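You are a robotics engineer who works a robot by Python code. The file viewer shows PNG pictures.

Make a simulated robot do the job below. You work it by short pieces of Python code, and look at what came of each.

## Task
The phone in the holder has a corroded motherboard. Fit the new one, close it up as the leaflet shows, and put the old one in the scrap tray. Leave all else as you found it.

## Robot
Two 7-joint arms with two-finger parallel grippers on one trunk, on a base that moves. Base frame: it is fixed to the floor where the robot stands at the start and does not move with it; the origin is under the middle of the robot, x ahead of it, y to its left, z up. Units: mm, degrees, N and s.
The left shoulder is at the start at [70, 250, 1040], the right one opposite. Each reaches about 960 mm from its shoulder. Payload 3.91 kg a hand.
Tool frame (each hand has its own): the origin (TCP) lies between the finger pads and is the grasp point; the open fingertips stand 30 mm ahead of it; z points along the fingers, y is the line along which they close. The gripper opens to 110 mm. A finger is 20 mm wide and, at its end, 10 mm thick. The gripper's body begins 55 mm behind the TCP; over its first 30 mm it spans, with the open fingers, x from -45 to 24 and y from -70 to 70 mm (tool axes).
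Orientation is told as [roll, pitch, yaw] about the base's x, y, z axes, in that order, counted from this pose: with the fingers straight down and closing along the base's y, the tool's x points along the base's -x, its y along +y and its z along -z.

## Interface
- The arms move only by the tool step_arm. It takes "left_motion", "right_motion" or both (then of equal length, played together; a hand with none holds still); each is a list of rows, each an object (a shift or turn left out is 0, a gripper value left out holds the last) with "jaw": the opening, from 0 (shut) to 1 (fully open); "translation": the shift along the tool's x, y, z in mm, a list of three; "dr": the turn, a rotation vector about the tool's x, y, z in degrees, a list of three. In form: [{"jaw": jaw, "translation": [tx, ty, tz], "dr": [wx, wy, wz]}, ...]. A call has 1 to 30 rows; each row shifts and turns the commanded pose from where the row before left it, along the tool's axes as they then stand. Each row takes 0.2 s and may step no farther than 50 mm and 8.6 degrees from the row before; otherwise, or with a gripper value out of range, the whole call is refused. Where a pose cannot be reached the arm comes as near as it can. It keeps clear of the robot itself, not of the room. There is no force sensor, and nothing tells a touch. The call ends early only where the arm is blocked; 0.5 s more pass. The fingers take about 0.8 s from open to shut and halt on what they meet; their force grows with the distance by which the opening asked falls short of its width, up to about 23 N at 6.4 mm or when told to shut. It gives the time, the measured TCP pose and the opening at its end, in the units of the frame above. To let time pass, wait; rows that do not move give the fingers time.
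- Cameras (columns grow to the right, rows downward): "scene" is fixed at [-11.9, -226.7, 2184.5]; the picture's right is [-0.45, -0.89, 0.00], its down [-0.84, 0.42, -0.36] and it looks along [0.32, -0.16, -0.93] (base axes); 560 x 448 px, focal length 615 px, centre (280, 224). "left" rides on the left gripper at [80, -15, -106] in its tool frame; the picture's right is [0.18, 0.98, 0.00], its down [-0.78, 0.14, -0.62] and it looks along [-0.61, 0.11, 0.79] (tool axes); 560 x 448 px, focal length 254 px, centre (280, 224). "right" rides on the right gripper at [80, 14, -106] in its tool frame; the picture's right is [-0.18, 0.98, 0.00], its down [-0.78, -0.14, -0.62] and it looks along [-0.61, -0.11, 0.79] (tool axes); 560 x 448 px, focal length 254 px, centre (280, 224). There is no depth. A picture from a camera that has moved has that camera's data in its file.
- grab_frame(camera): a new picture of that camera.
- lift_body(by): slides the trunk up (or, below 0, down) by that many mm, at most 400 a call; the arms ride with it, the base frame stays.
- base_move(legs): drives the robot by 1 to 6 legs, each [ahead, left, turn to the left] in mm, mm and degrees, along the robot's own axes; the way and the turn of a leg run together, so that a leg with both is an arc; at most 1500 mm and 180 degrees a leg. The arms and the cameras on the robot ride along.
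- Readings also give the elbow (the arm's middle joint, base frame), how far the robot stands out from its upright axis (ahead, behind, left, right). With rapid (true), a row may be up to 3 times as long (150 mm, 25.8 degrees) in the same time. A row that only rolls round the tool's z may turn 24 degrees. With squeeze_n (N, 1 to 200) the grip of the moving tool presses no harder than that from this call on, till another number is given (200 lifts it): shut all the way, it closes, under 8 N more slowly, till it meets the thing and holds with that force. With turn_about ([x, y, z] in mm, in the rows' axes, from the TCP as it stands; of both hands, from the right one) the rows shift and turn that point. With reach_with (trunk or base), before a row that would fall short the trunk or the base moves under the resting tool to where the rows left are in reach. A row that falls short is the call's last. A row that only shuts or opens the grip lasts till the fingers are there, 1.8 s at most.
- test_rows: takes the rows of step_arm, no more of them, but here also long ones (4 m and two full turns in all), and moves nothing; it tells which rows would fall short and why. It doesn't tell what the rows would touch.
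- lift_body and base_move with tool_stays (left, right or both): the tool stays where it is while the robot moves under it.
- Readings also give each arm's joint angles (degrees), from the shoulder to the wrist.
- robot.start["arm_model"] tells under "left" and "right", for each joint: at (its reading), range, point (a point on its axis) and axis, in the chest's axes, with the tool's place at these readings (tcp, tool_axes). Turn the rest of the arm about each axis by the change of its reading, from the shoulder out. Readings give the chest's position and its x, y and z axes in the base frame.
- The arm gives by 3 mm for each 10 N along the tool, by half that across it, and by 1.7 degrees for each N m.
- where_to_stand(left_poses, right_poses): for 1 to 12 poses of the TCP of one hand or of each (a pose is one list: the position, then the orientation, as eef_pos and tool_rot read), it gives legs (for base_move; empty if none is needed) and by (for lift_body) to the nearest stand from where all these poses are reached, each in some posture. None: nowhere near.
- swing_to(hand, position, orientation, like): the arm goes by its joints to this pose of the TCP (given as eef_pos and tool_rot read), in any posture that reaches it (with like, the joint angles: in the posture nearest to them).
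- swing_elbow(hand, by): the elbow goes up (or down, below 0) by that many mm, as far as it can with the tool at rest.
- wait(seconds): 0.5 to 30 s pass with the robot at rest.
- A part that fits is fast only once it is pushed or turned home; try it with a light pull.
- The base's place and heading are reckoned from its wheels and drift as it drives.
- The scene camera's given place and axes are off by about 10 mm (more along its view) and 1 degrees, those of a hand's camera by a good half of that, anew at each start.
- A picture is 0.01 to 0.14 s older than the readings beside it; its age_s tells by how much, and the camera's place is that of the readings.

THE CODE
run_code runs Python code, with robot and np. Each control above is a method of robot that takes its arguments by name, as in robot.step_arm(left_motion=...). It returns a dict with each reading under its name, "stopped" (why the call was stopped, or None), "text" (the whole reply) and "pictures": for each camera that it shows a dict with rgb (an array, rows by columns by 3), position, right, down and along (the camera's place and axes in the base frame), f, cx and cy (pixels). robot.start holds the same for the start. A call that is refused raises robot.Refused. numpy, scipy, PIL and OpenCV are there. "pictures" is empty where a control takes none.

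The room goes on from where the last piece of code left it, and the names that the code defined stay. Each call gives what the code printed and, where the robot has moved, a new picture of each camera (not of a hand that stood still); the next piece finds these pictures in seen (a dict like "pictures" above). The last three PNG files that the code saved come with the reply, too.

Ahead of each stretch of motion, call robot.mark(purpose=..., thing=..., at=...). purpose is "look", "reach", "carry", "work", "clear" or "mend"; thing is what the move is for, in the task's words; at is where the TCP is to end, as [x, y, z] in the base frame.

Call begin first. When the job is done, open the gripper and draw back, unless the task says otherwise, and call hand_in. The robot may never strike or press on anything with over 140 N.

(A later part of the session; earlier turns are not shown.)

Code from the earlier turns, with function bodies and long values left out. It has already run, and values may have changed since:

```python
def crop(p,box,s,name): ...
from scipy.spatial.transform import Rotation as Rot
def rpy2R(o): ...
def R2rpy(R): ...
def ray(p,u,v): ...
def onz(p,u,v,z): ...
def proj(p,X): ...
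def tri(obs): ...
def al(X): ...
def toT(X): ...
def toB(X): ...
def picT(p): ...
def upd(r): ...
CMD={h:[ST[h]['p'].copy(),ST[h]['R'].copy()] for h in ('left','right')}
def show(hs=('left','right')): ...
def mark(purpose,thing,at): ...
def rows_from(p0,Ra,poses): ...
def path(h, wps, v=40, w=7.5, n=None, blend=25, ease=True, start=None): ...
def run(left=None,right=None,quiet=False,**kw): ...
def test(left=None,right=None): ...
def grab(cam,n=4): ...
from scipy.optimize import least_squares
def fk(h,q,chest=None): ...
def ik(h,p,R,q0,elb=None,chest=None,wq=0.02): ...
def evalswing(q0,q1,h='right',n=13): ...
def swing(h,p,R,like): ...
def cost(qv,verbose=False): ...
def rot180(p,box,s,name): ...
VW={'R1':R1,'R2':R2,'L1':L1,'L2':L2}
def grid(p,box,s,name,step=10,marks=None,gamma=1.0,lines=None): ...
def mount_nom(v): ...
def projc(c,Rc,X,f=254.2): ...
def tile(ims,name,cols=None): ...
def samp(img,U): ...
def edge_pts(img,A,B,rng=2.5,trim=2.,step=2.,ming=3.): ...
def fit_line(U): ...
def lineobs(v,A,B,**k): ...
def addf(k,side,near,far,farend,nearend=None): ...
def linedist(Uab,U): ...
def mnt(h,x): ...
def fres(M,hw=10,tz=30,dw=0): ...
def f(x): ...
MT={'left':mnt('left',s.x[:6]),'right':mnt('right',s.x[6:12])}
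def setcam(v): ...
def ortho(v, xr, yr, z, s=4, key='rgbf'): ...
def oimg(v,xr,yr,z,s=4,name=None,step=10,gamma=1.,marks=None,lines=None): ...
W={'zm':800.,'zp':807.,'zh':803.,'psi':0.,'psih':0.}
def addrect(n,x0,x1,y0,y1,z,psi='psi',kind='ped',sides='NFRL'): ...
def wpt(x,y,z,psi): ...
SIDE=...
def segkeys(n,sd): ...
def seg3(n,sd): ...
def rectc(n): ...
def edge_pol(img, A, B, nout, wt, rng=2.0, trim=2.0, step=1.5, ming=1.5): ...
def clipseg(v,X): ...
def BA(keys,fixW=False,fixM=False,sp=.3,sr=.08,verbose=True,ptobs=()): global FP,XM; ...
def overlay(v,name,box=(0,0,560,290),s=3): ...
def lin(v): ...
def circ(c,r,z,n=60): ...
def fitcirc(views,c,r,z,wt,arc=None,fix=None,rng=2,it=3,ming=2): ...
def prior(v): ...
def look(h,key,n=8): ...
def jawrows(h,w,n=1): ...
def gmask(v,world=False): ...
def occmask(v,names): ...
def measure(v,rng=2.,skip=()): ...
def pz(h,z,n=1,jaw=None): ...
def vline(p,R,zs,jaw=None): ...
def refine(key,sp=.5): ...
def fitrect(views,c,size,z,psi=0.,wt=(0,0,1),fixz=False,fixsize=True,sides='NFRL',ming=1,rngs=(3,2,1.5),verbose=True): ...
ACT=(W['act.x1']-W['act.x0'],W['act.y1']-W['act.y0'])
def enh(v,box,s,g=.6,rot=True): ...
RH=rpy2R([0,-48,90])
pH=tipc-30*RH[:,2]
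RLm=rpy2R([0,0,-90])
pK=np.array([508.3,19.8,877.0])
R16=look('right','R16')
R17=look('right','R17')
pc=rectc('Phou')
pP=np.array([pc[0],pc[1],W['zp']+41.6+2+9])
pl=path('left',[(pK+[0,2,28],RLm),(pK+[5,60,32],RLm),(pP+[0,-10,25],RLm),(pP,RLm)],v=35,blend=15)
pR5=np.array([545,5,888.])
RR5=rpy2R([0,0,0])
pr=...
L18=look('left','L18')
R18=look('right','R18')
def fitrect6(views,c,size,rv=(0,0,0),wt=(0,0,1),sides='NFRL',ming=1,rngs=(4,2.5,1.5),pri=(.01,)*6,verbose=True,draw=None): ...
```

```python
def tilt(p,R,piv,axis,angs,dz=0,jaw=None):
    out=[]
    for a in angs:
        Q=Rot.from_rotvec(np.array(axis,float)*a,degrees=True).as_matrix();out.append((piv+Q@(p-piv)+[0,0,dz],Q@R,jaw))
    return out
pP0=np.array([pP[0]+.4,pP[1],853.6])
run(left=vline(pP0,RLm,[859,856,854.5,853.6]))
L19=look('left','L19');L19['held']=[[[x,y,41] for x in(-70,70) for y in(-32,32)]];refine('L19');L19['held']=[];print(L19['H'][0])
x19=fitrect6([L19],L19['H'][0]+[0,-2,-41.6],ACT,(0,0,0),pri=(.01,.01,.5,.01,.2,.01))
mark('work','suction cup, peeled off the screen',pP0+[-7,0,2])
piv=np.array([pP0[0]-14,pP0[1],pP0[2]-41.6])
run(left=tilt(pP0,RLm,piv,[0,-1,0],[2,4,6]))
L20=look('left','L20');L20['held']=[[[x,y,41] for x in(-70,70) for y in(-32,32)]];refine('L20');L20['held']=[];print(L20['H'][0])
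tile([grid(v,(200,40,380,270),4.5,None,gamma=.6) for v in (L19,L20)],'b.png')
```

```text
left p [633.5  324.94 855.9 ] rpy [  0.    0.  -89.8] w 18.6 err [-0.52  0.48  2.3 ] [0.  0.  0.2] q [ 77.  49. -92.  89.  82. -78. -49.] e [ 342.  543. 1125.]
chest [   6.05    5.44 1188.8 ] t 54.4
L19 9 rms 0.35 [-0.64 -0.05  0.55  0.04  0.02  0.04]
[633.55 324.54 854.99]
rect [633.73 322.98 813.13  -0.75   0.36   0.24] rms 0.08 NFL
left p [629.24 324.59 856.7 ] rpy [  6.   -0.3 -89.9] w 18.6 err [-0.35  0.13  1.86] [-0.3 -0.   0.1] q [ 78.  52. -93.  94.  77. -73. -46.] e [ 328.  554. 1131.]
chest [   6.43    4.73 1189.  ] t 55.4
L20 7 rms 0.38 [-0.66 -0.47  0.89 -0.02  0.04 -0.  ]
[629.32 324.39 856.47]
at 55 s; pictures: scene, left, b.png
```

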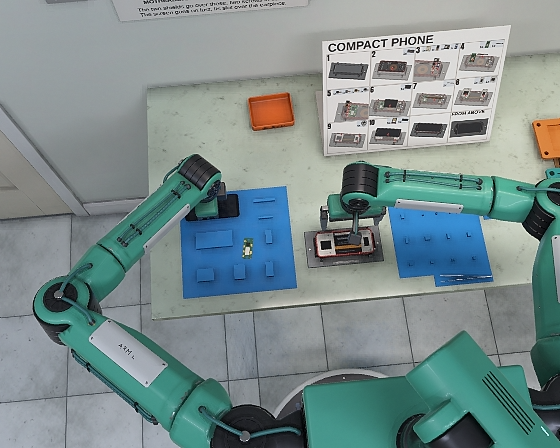

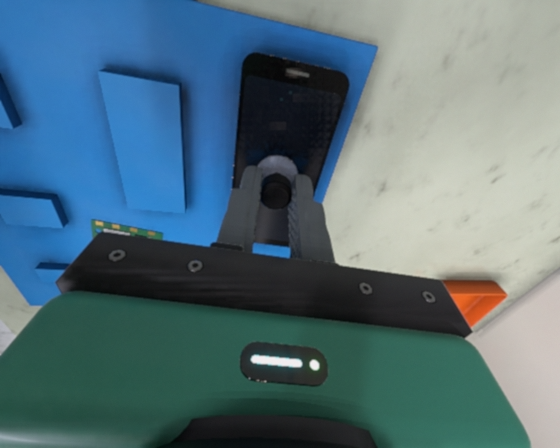

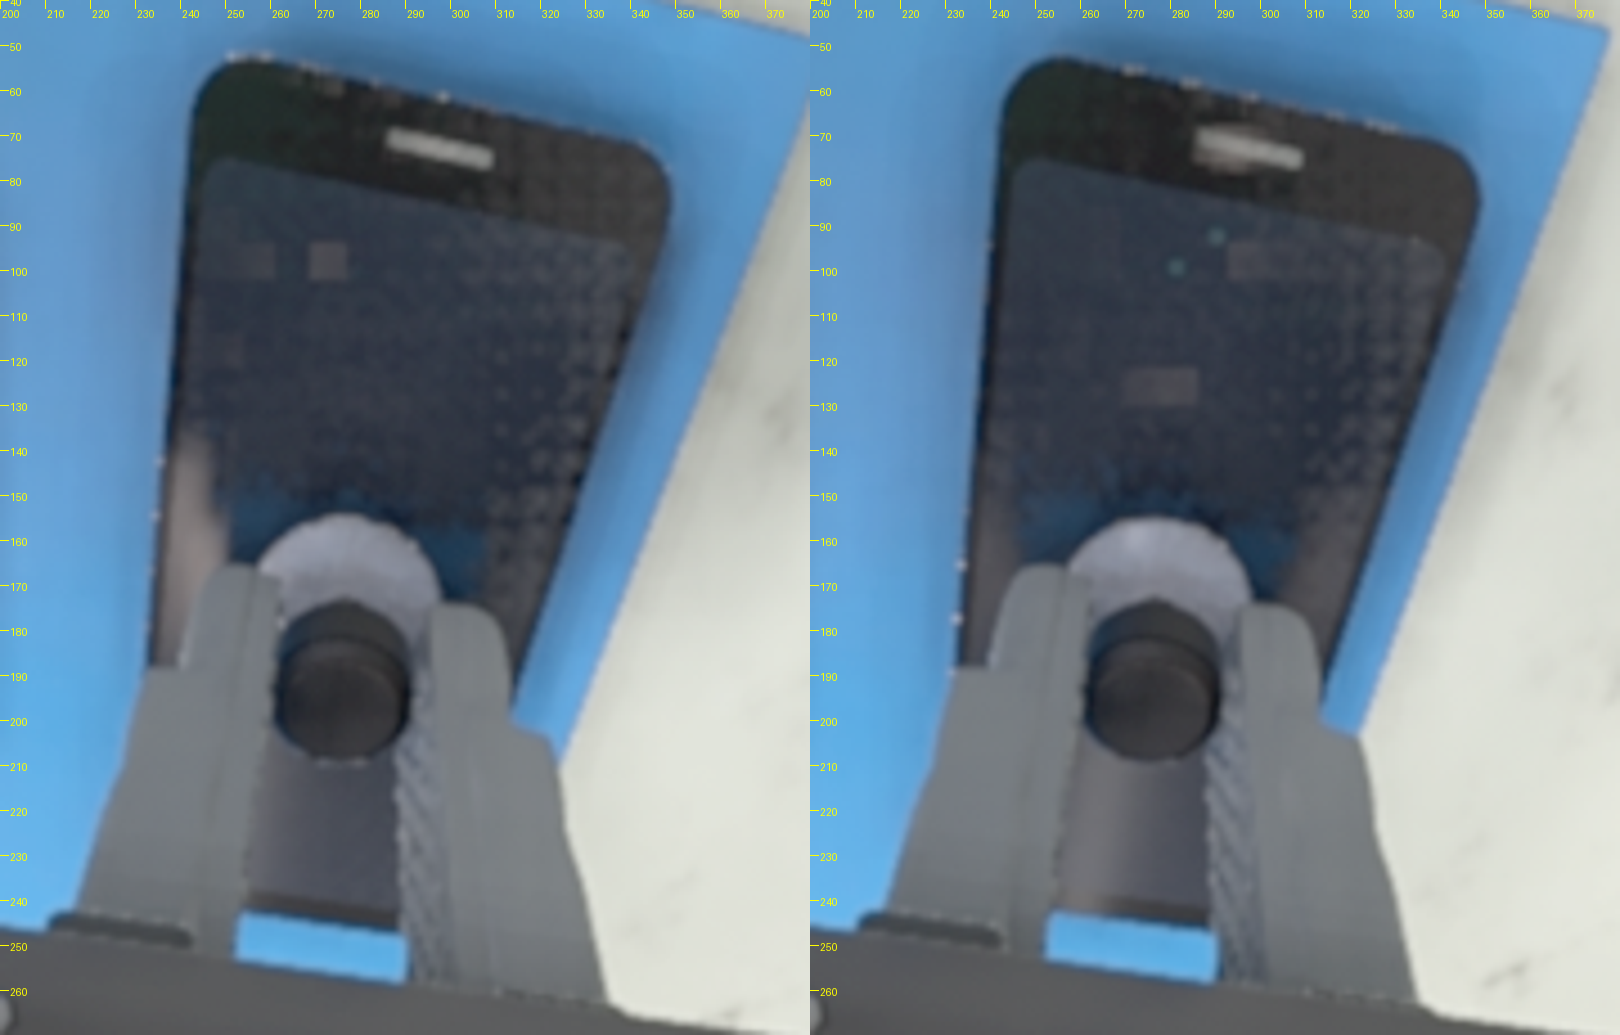

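```python
p6,R6_=CMD['left']
def scr(key):
    v=look('left',key);v['held']=[[[x,y,41] for x in(-70,70) for y in(-32,32)]];refine(key);v['held']=[];print(v['H'][0],R2rpy(v['H'][1]));return v
run(left=[(p6+[0,0,-1.5],R6_,None),(p6+[0,0,-3],R6_,None)])
L21=scr('L21')
tile([grid(v,(200,40,380,270),4.5,None,gamma=.6) for v in (L20,L21)],'b.png')
```

```text
left p [629.31 324.4  856.4 ] rpy [  5.9  -0.3 -89.9] w 18.6 err [-0.28 -0.06  4.56] [-0.3  0.1  0.1] q [ 78.  52. -93.  94.  77. -73. -46.] e [ 328.  554. 1131.]
chest [   6.16    4.31 1189.1 ] t 56.0
L21 5 rms 1.23 [-1.23 -0.95 -0.48 -0.05  0.13  0.09]
[628.79 323.78 853.71] [  5.87  -0.2  -89.85]
at 56 s; pictures: scene, b.png
```

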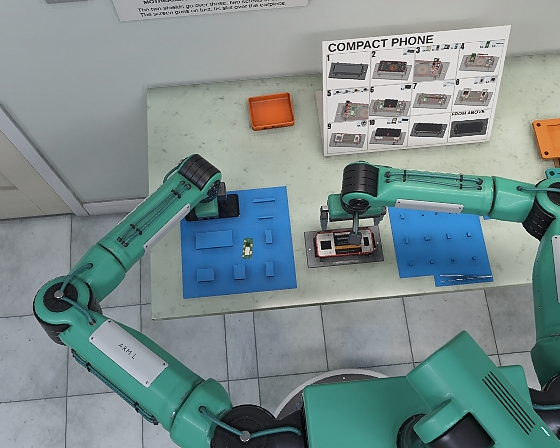

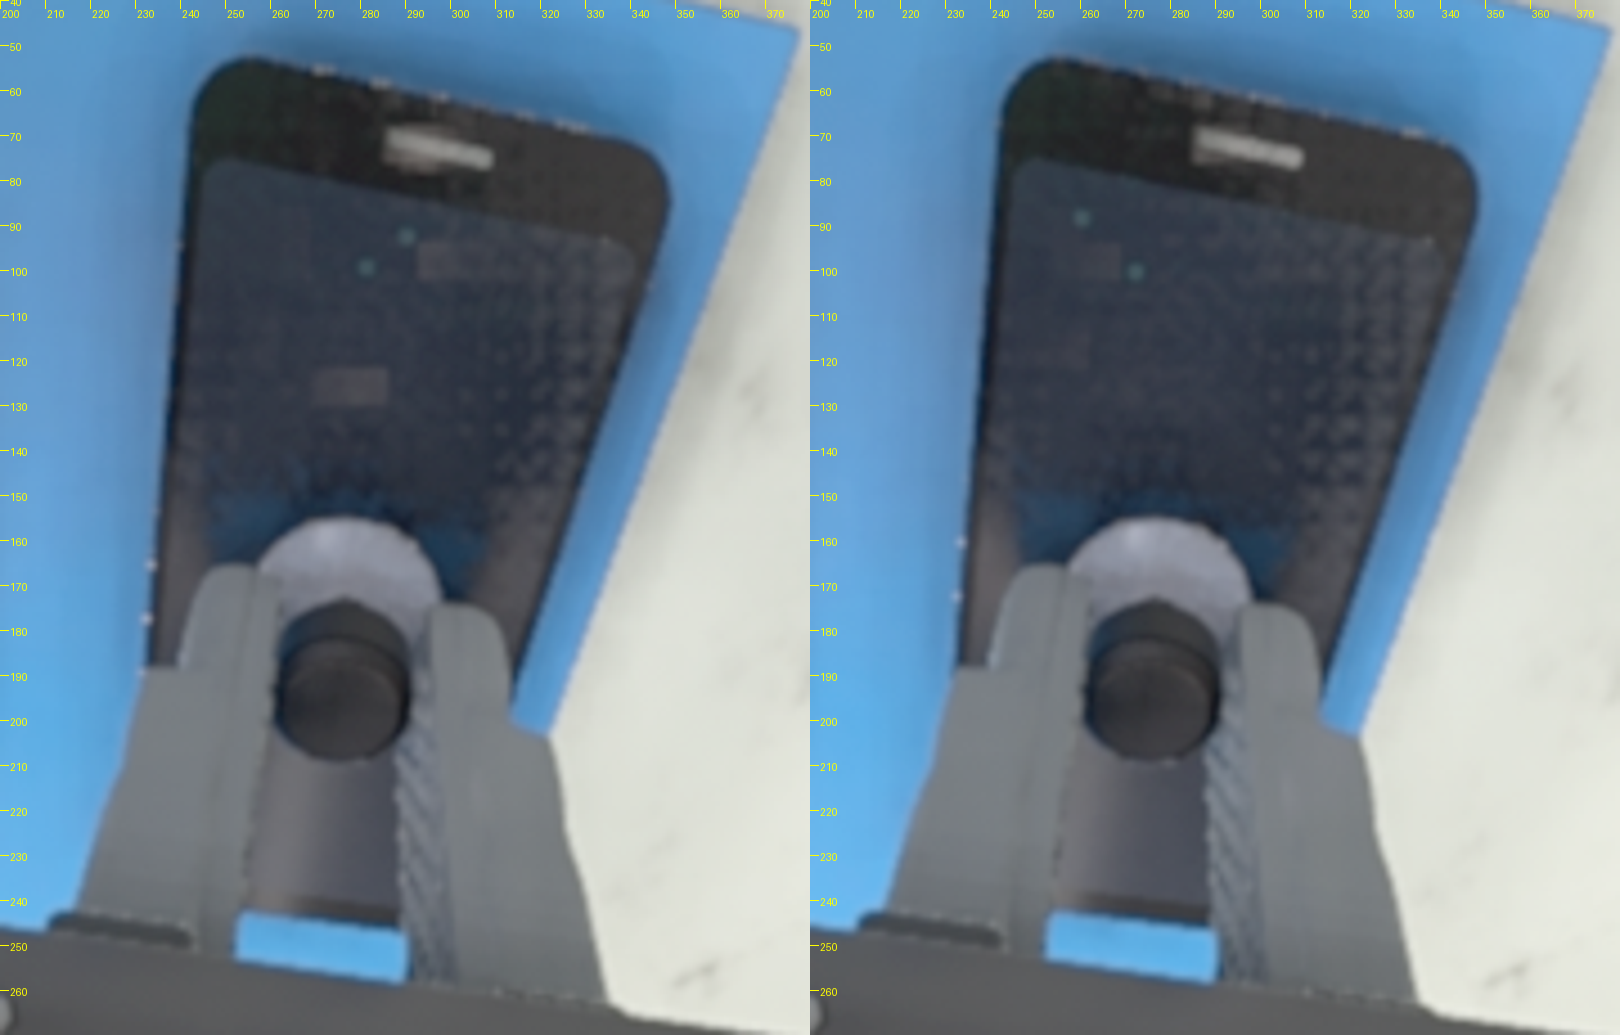

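```python
def look(h,key,n=8,contact=False):
    v=grab(h,n); setcam(v)
    if contact: v['cp']=(v['Hc'][0]+v['tp'])/2; v['cR']=v['H0'][1]
    prior(v); v['H']=v['H0']; setcam(v); VW[key]=v; return v
pP1=np.array([pP0[0],pP0[1],854.3])
pH2=np.array([633.7,324.4-23,812.7])-30*RH[:,2];print(pH2)
pr=path('right',[([590,150,905],rpy2R([0,-30,70])),(pH2+[0,-25,30],RH,84),(pH2,RH,72)],v=40,w=8,blend=20)
pl=[(p6,R6_,None)]+tilt(pP1,RLm,piv,[0,-1,0],[4,2,0])
test(left=pl+[pl[-1]]*(len(pr)-len(pl)),right=pr)
mark('reach','screen, to hold it while the cup is peeled',pH2)
run(left=pl,right=pr)
R22=look('right','R22');L22=look('left','L22')
grid(R22,(150,90,430,290),5,'b.png',gamma=.6)
```

```text
[633.7  279.11 832.77]
every row is in reach
left p [634.16 324.88 855.4 ] rpy [  0.3   0.  -89.9] w 18.6 err [0.15 0.42 1.1 ] [ 0.  -0.3  0.1] q [ 78.  49. -93.  89.  82. -77. -49.] e [ 338.  541. 1134.]
right p [634.91 278.22 831.9 ] rpy [  0.2 -47.9  89.9] w 72.3 err [ 1.21 -0.89 -0.87] [-0.1   0.13  0.05] q [ 62.  -9. -78.  50.  92. -46. -48.] e [ 420. -166. 1014.]
chest [   6.57    5.75 1189.2 ] t 59.5
at 59 s; pictures: scene, right, left, b.png
```

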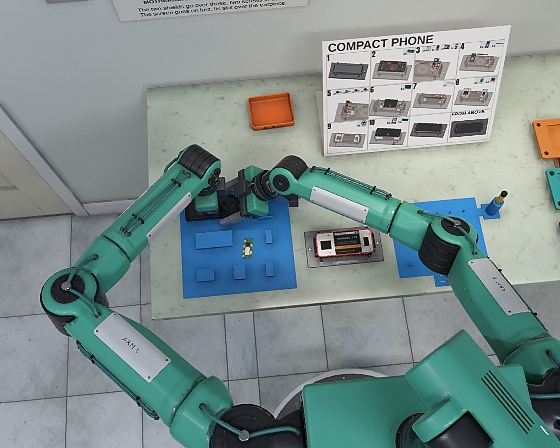

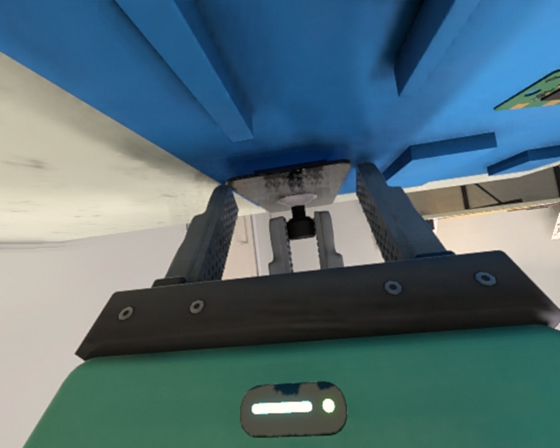

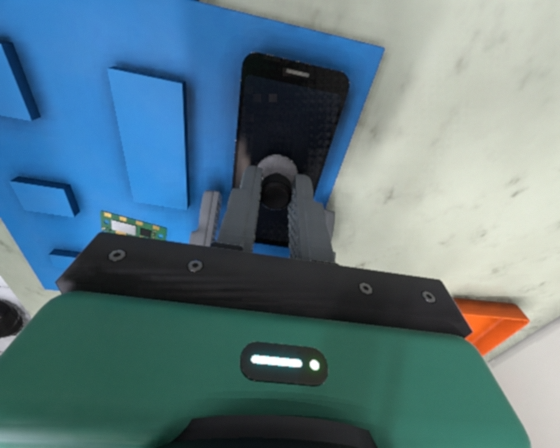

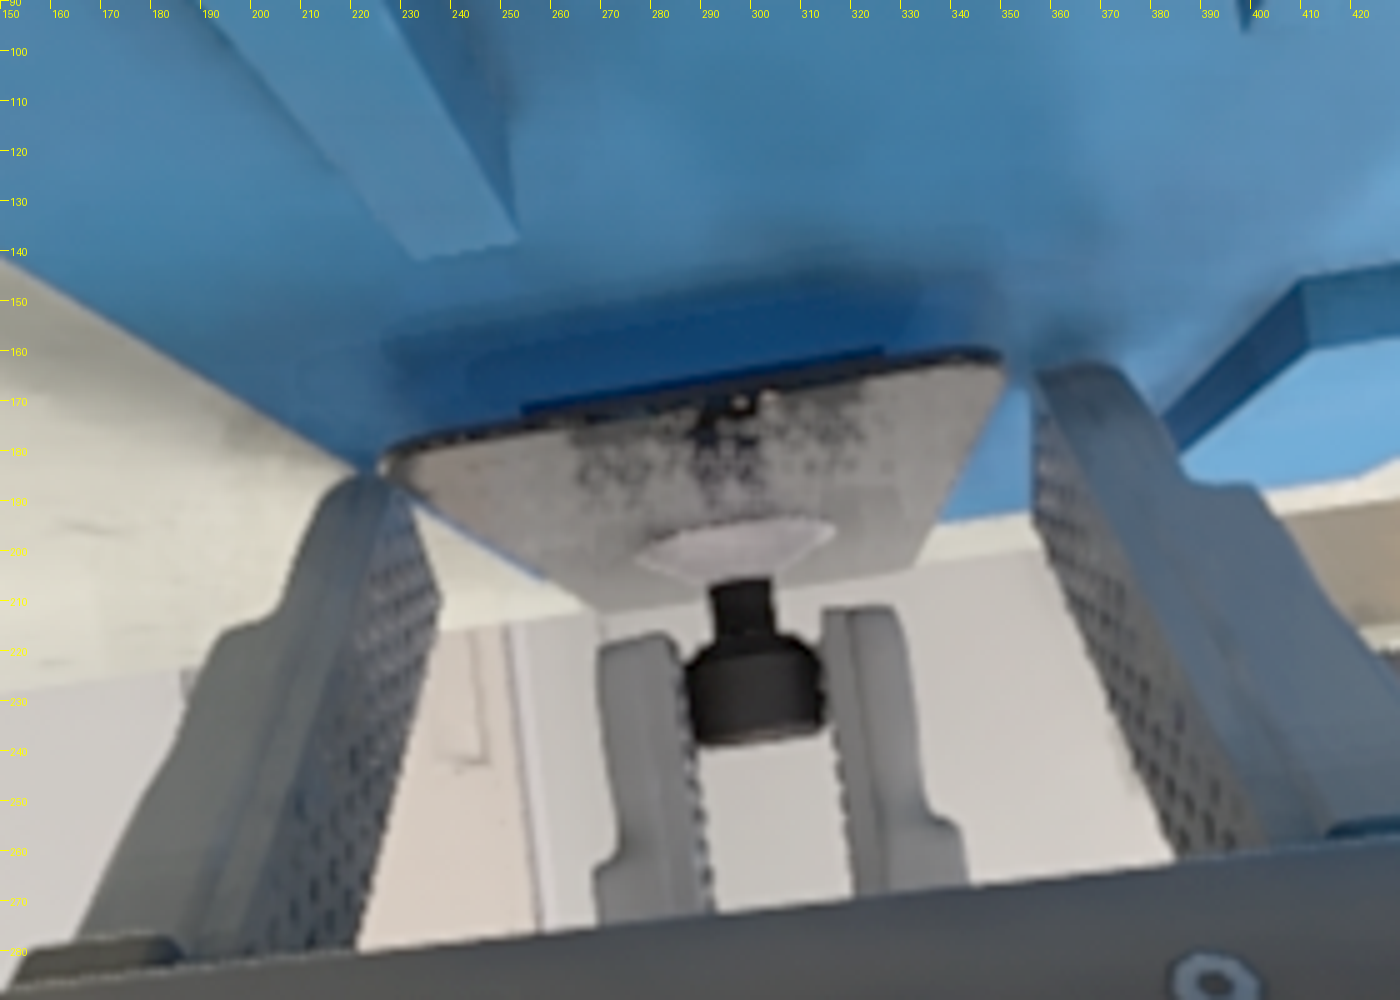

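```python
mark('work','suction cup, peeled off the screen',pP0+[-7,0,3])
pP2=np.array([pP0[0],pP0[1],855.3]);piv=np.array([pP0[0]-14,pP0[1],813.2])
run(left=[(pP1,RLm,None)],right=[(pH2,RH,0)])
run(left=tilt(pP2,RLm,piv,[0,-1,0],[1.5,3,4.5]))
R23=look('right','R23',contact=True);L23=look('left','L23',contact=True);show(['right'])
tile([grid(v,(210,140,380,280),5,None,gamma=.6) for v in (R22,R23)],'b.png')
```

```text
left p [634.11 324.75 855.7 ] rpy [  0.2  -0.1 -89.9] w 18.6 err [0.09 0.29 1.4 ] [-0.1 -0.2  0.1] q [ 78.  49. -93.  89.  82. -77. -49.] e [ 338.  541. 1134.]
right p [634.59 279.06 832.  ] rpy [  0.3 -47.7  89.9] w 58.4 err [ 0.89 -0.05 -0.77] [-0.3   0.2   0.12] q [ 62.  -9. -78.  50.  92. -46. -47.] e [ 421. -163. 1012.]
chest [   6.63    5.88 1189.2 ] t 61.0
left p [630.37 324.7  857.2 ] rpy [  4.3  -0.1 -90. ] w 18.6 err [-0.3   0.24  0.93] [-0.1  0.2 -0. ] q [ 77.  51. -93.  92.  78. -74. -47.] e [ 330.  553. 1130.]
chest [   6.53    5.84 1189.2 ] t 62.1
right p [634.53 278.93 832.2 ] rpy [ -0.  -47.9  90.2] w 58.4 err [ 0.83 -0.18 -0.57] [-0.1 -0.   0.2] q [ 62.  -9. -78.  50.  92. -46. -47.] e [ 419. -163. 1012.]
chest [   6.53    5.84 1189.2 ] t 62.1
at 62 s; pictures: scene, right, left, b.png
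```

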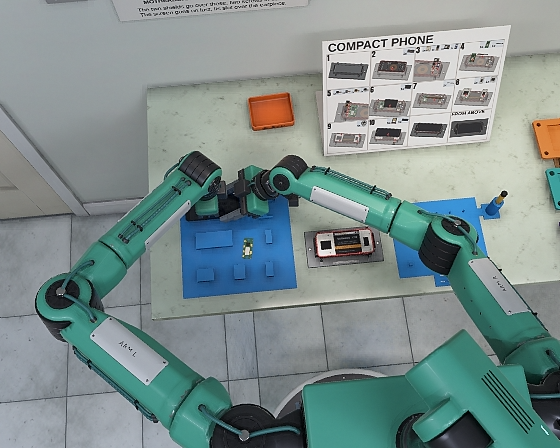

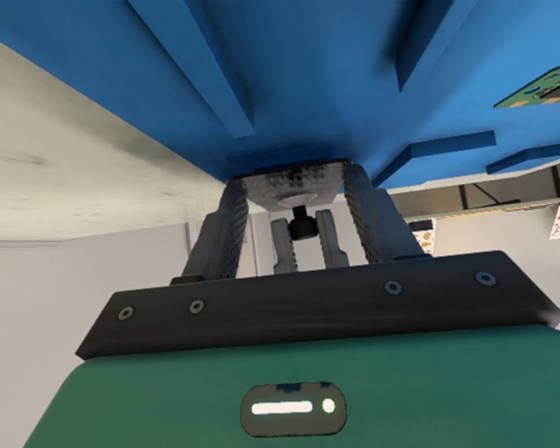

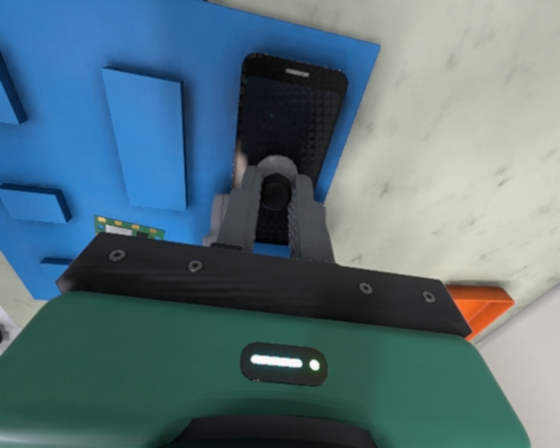

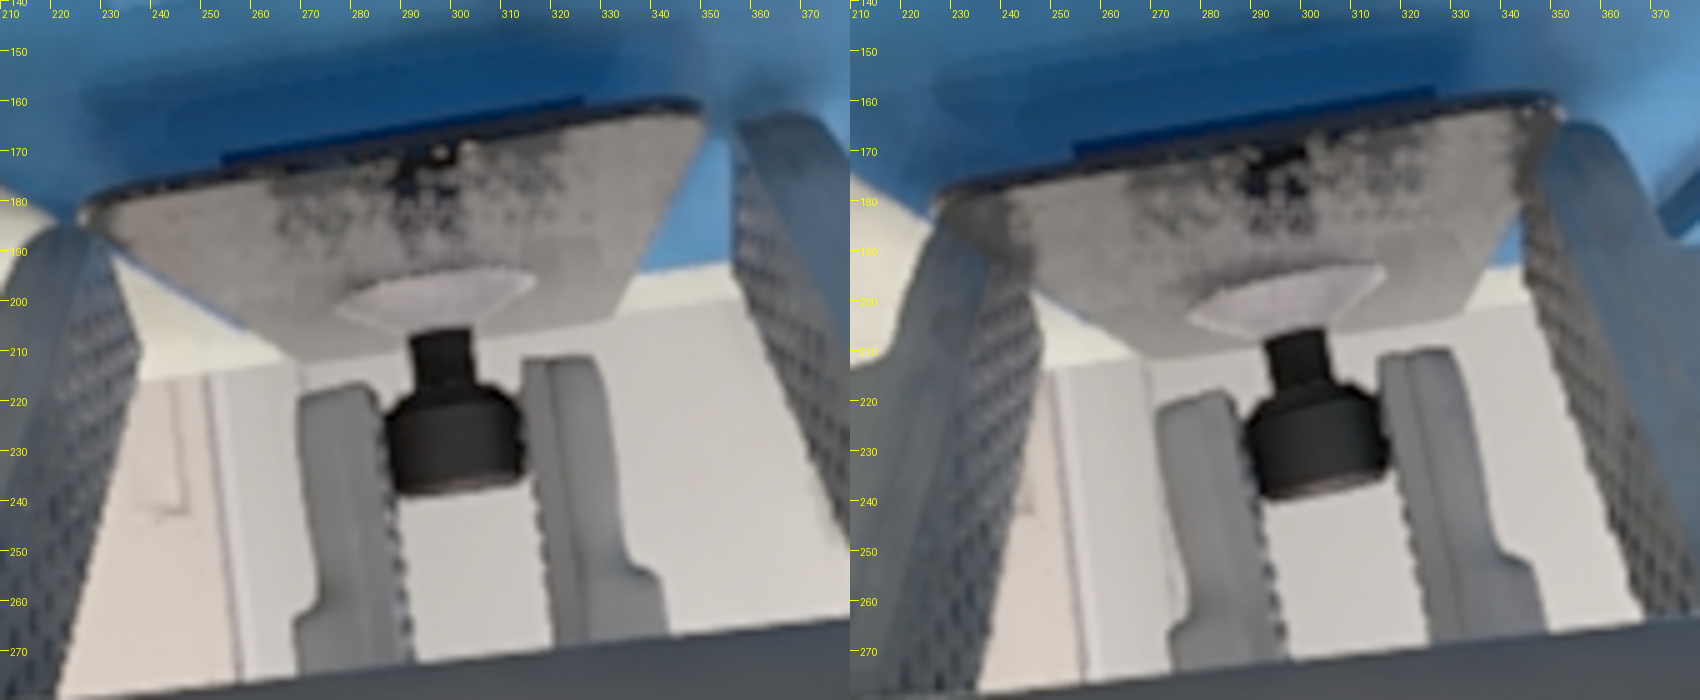

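```python
p4,R4_=CMD['left']
run(left=[(p4+[0,0,1.5],R4_,None),(p4+[0,0,4],R4_,None),(p4+[1,0,8],R4_,None)])
R24=look('right','R24',contact=True);L24=look('left','L24');show(['right'])
tile([grid(v,(210,140,380,280),5,None,gamma=.6) for v in (R23,R24)],'b.png')
```

```text
left p [630.5  324.64 862.7 ] rpy [  4.2   0.1 -89.9] w 18.6 err [-1.17  0.19 -1.57] [0.1 0.3 0.1] q [ 78.  51. -93.  92.  78. -75. -47.] e [ 331.  554. 1136.]
chest [   6.48    5.71 1189.2 ] t 63.0
right p [634.13 279.42 836.9 ] rpy [ -0.4 -48.7  90.5] w 58.4 err [0.43 0.31 4.13] [ 0.7  -0.26  0.2 ] q [ 62.  -8. -78.  51.  92. -46. -48.] e [ 420. -167. 1010.]
chest [   6.48    5.71 1189.2 ] t 63.0
at 63 s; pictures: scene, right, left, b.png
```

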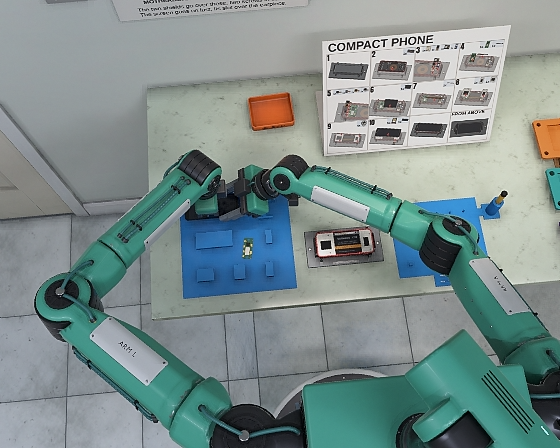

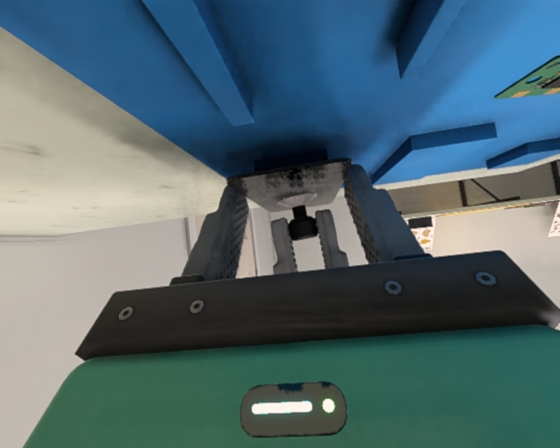

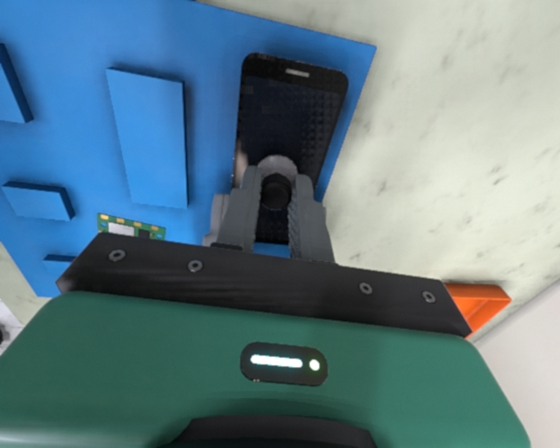

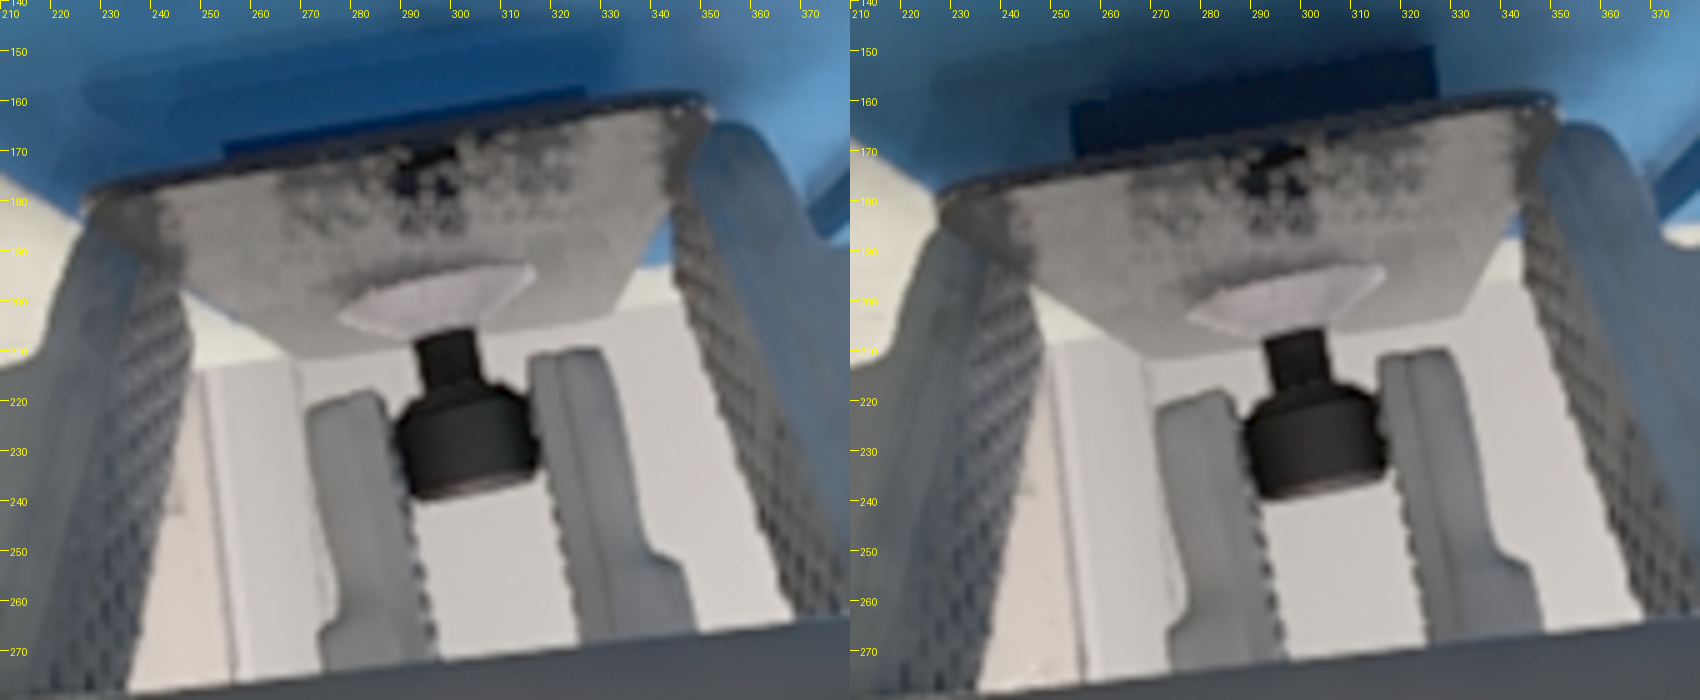

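```python
run(left=[(p4+[0,0,4],R4_,None),(p4+[0,0,1.8],R4_,None)]+tilt(pP2,RLm,piv,[0,-1,0],[7,10,13,16],dz=1.8))
R25=look('right','R25',contact=True);L25=look('left','L25');show(['right'])
tile([grid(v,(210,140,380,280),5,None,gamma=.6) for v in (R24,R25)],'b.png')
```

```text
left p [621.67 325.31 860.1 ] rpy [ 16.    0.2 -89.9] w 18.9 err [-0.2   0.85  0.77] [0.2 0.  0.1] q [ 76.  56. -93. 102.  66. -67. -39.] e [ 305.  574. 1130.]
chest [   6.72    5.92 1189.4 ] t 64.6
right p [634.11 278.34 833.  ] rpy [ -0.  -47.9  89.9] w 58.4 err [ 0.41 -0.77  0.23] [-0.1  0.  -0.1] q [ 62.  -9. -78.  51.  92. -46. -47.] e [ 420. -166. 1009.]
chest [   6.72    5.92 1189.4 ] t 64.6
at 65 s; pictures: scene, right, left, b.png
```

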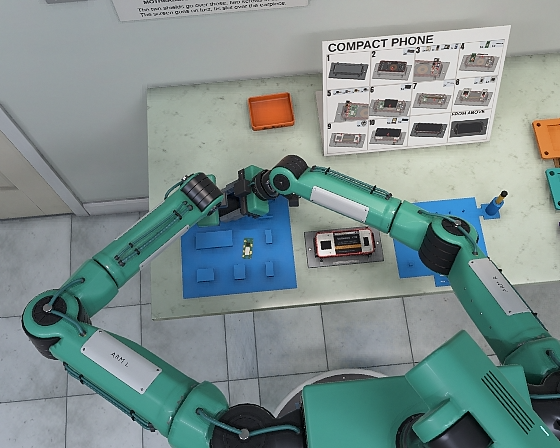

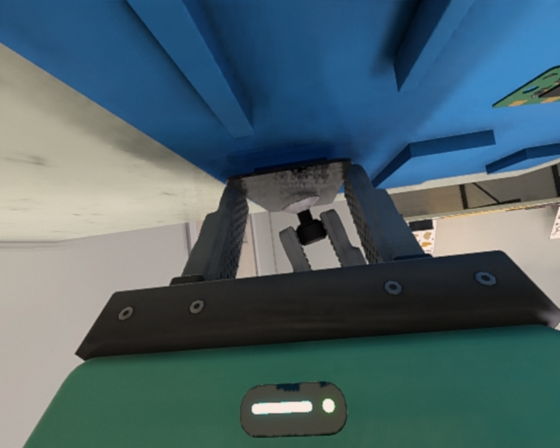

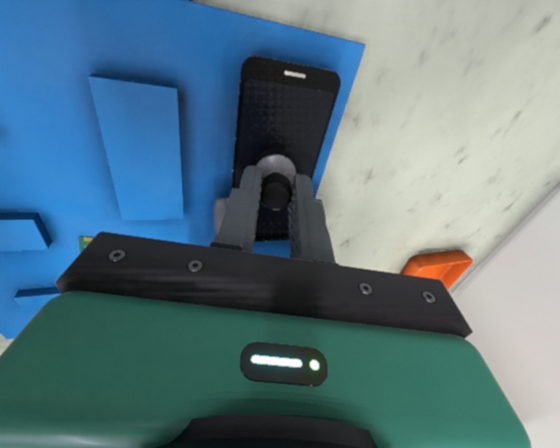

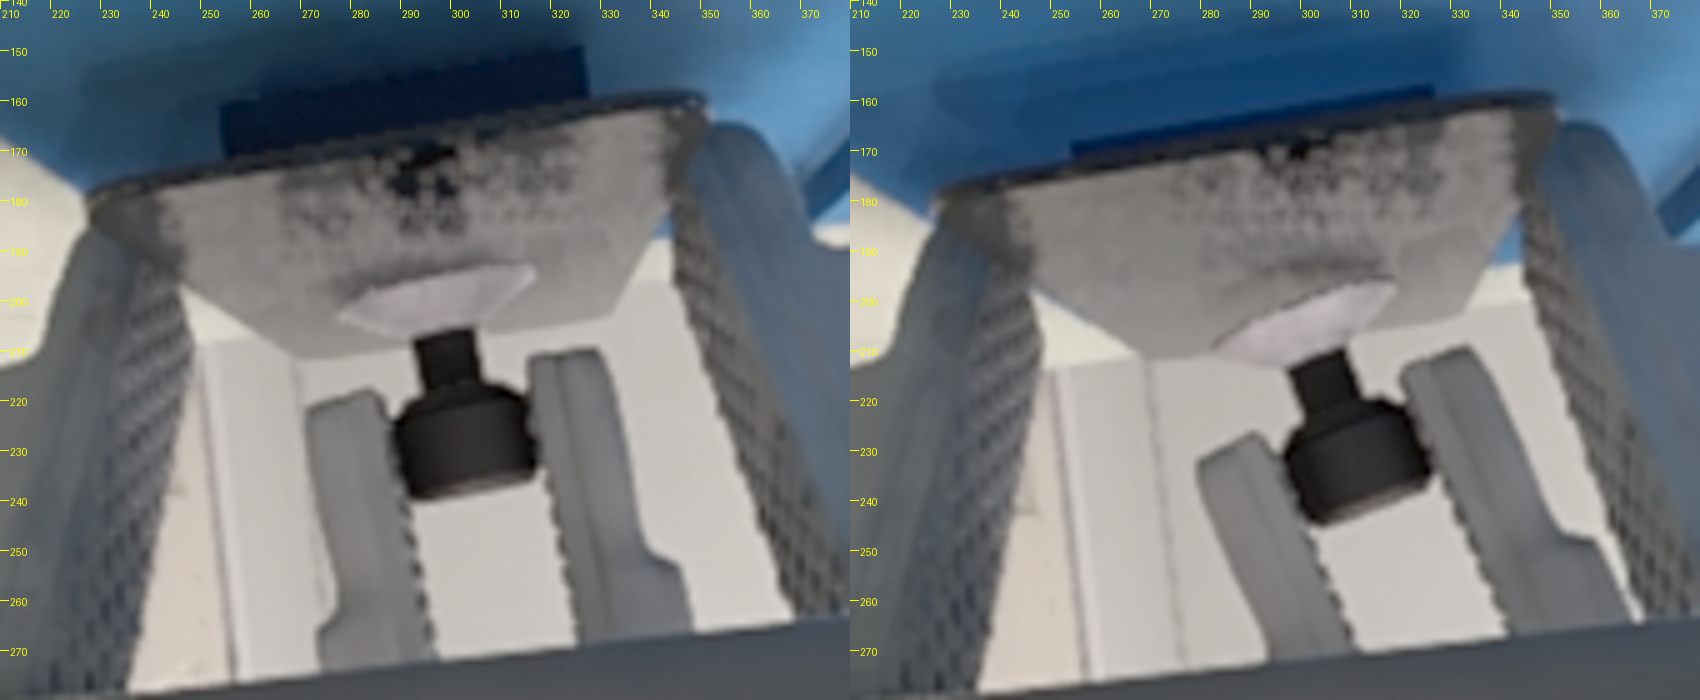

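```python
p16,R16_=CMD['left']
mark('clear','screen, left on its pedestal',pP2+[-10,0,35])
run(left=[(p16+[0,0,3],R16_,None)]+path('left',[(pP2+[-6,0,14],RLm)],n=3,start=(p16+[0,0,3],R16_)))
R26=look('right','R26');L26=look('left','L26');show(['right'])
tile([grid(v,(210,140,380,280),5,None,gamma=.6) for v in (R22,R26)],'b.png')
tile([grid(v,(230,130,330,230),8,None,gamma=.6) for v in (L22,L26)],'a.png')
```

```text
left p [626.94 323.59 872.9 ] rpy [ -0.1   0.2 -89.8] w 18.9 err [-1.07 -0.87  3.6 ] [0.2 0.1 0.2] q [ 78.  50. -92.  91.  82. -79. -48.] e [ 341.  548. 1136.]
chest [   6.8     6.27 1192.5 ] t 65.7
right p [634.17 278.47 832.9 ] rpy [  0.  -47.9  90. ] w 58.4 err [ 0.47 -0.64  0.13] [-0.1 -0.   0. ] q [ 62.  -9. -78.  50.  92. -46. -48.] e [ 422. -165. 1010.]
chest [   6.8     6.27 1192.5 ] t 65.7
at 66 s; pictures: scene, left, b.png, a.png
```

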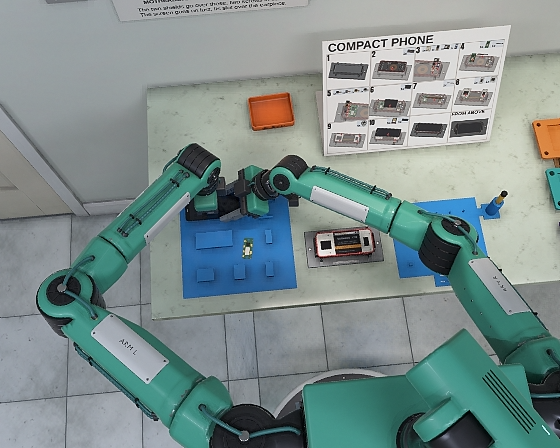

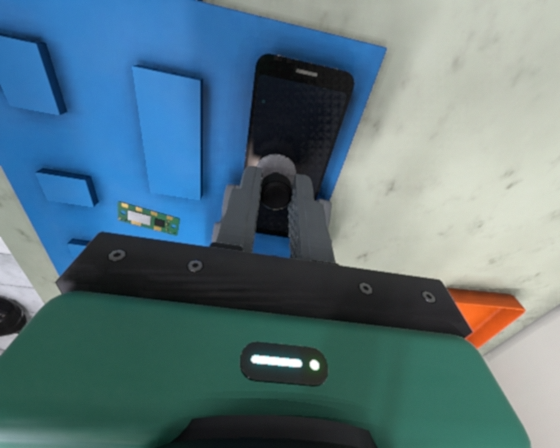

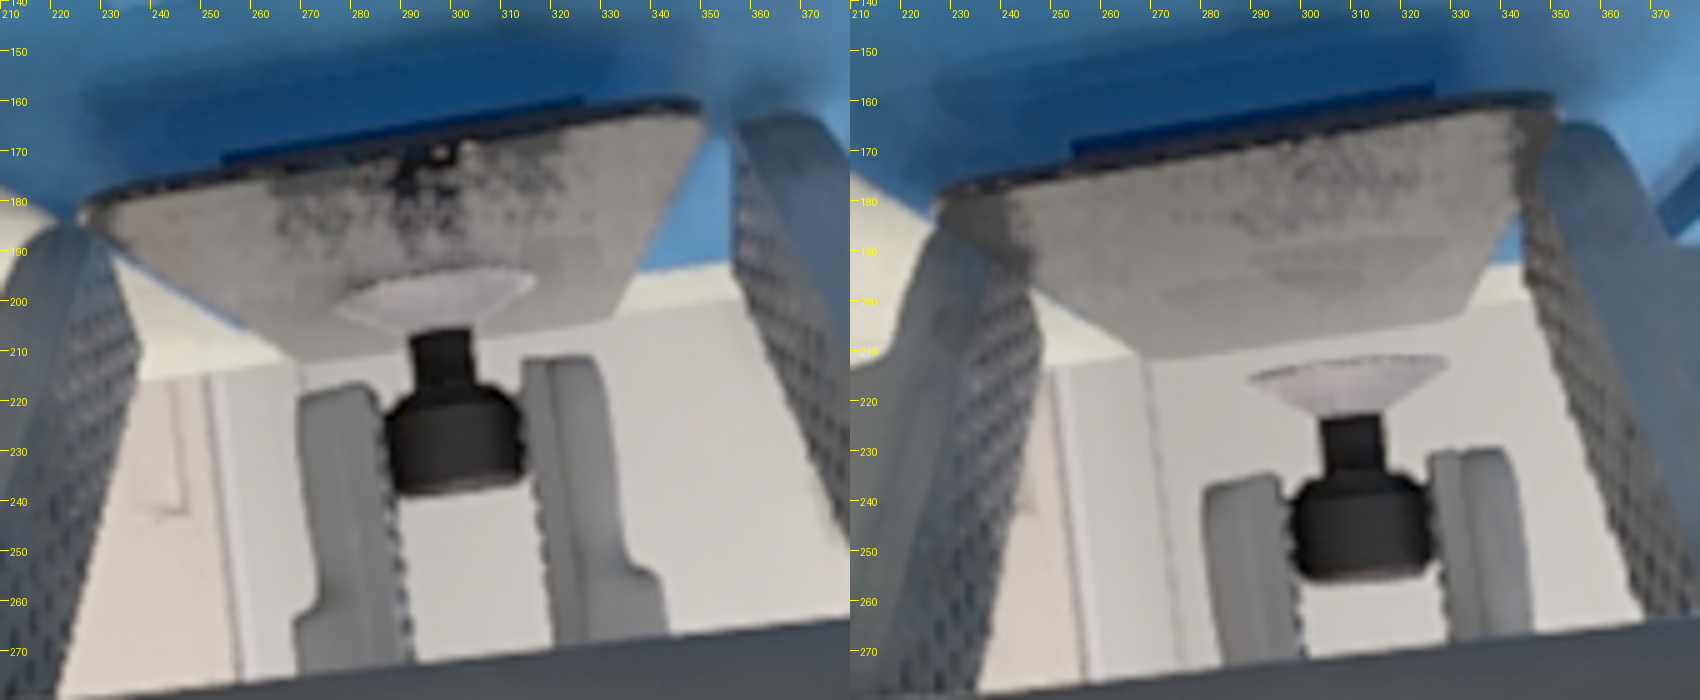

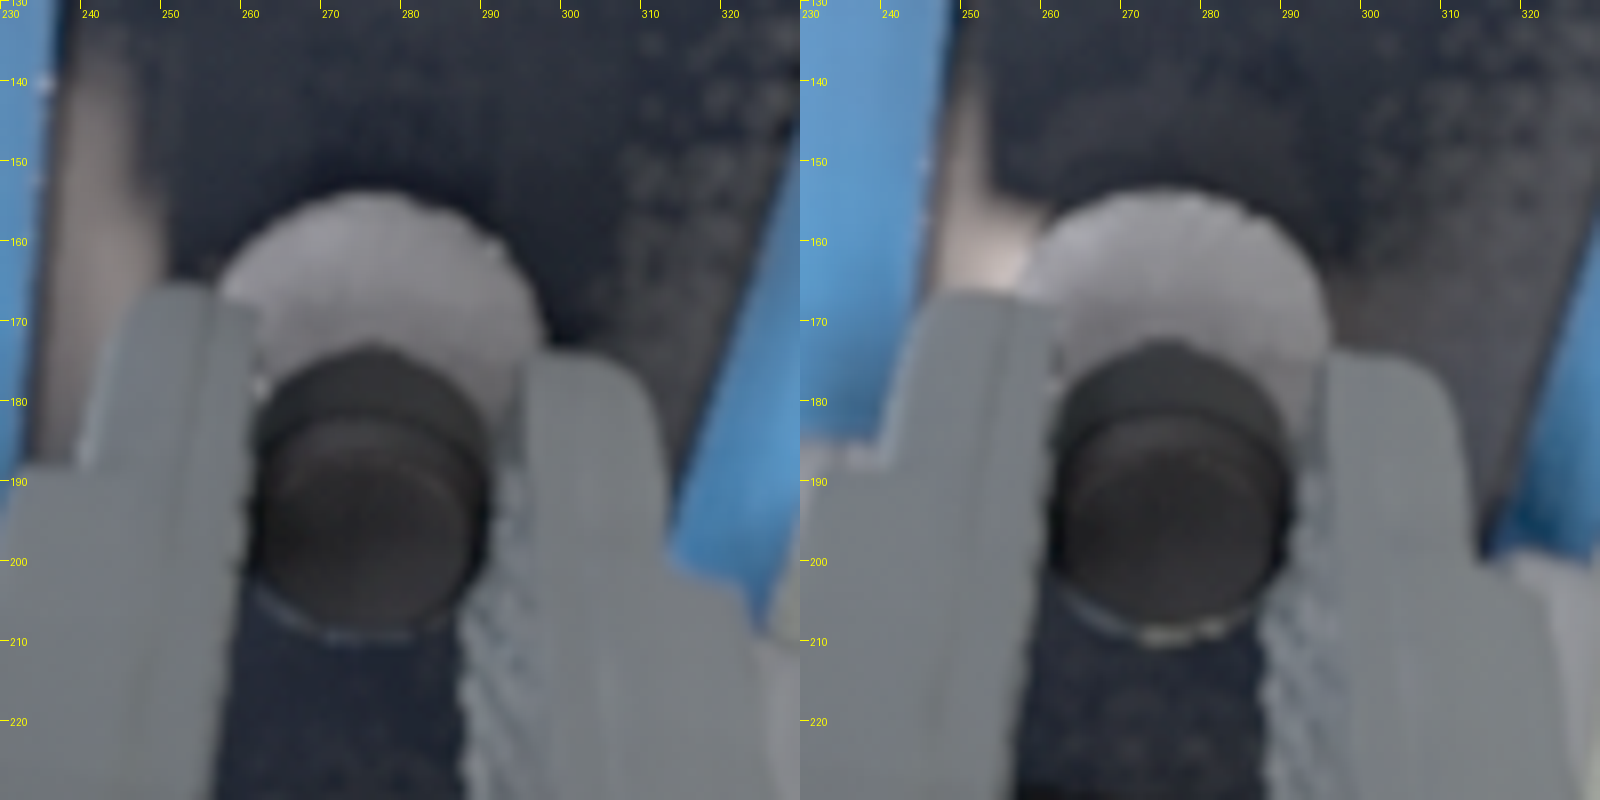

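```python
RLv=rpy2R([0,-42,-90]); pLv=np.array([508,135,845.])-42*RLv[:,2];print(pLv,pLv+RLv@MT['left'][0])
pR6=np.array([610,-215,880.])
pr=[(pH2,RH,78)]+path('right',[(pH2+[0,-30,35],RH,84),([600,100,915],rpy2R([0,-20,50]),90),([610,-150,900],rpy2R([0,0,0]),110),(pR6,None)],v=45,w=8,blend=20)
pl=[(CMD['left'][0],RLm,None)]*5+path('left',[([620,320,905],RLm),(pLv,RLv)],v=30,w=5,blend=20)
print(len(pl),len(pr))
mark('reach','screwdriver',[568,-348,940])
n=max(len(pl),len(pr));test(left=pl+[pl[-1]]*(n-len(pl)),right=pr+[pr[-1]]*(n-len(pr)))
run(left=pl,right=pr)
R27=look('right','R27');L27=look('left','L27')
grid(R27,(0,0,560,290),3,'a.png',20);grid(L27,(150,60,430,260),5,'b.png',gamma=.7)
```

```text
[508.   163.1  876.21] [496.3  298.37 905.96]
16 18
every row is in reach
left p [508.13 163.16 877.1 ] rpy [  0.3 -41.8 -90. ] w 18.9 err [0.13 0.06 0.89] [ 0.2  -0.22  0.2 ] q [ 63.  57. -83. 112. 100. -49. -48.] e [ 281.  577. 1084.]
right p [ 609.39 -213.97  879.9 ] rpy [0.3 0.3 0.3] w 109.9 err [-0.61  1.03 -0.1 ] [0.3 0.3 0.3] q [ 78.  42. -90.  95.  80. -82.  54.] e [ 375. -500. 1126.]
chest [   5.94    4.33 1190.9 ] t 70.6
at 71 s; pictures: scene, right, left, a.png, b.png
```

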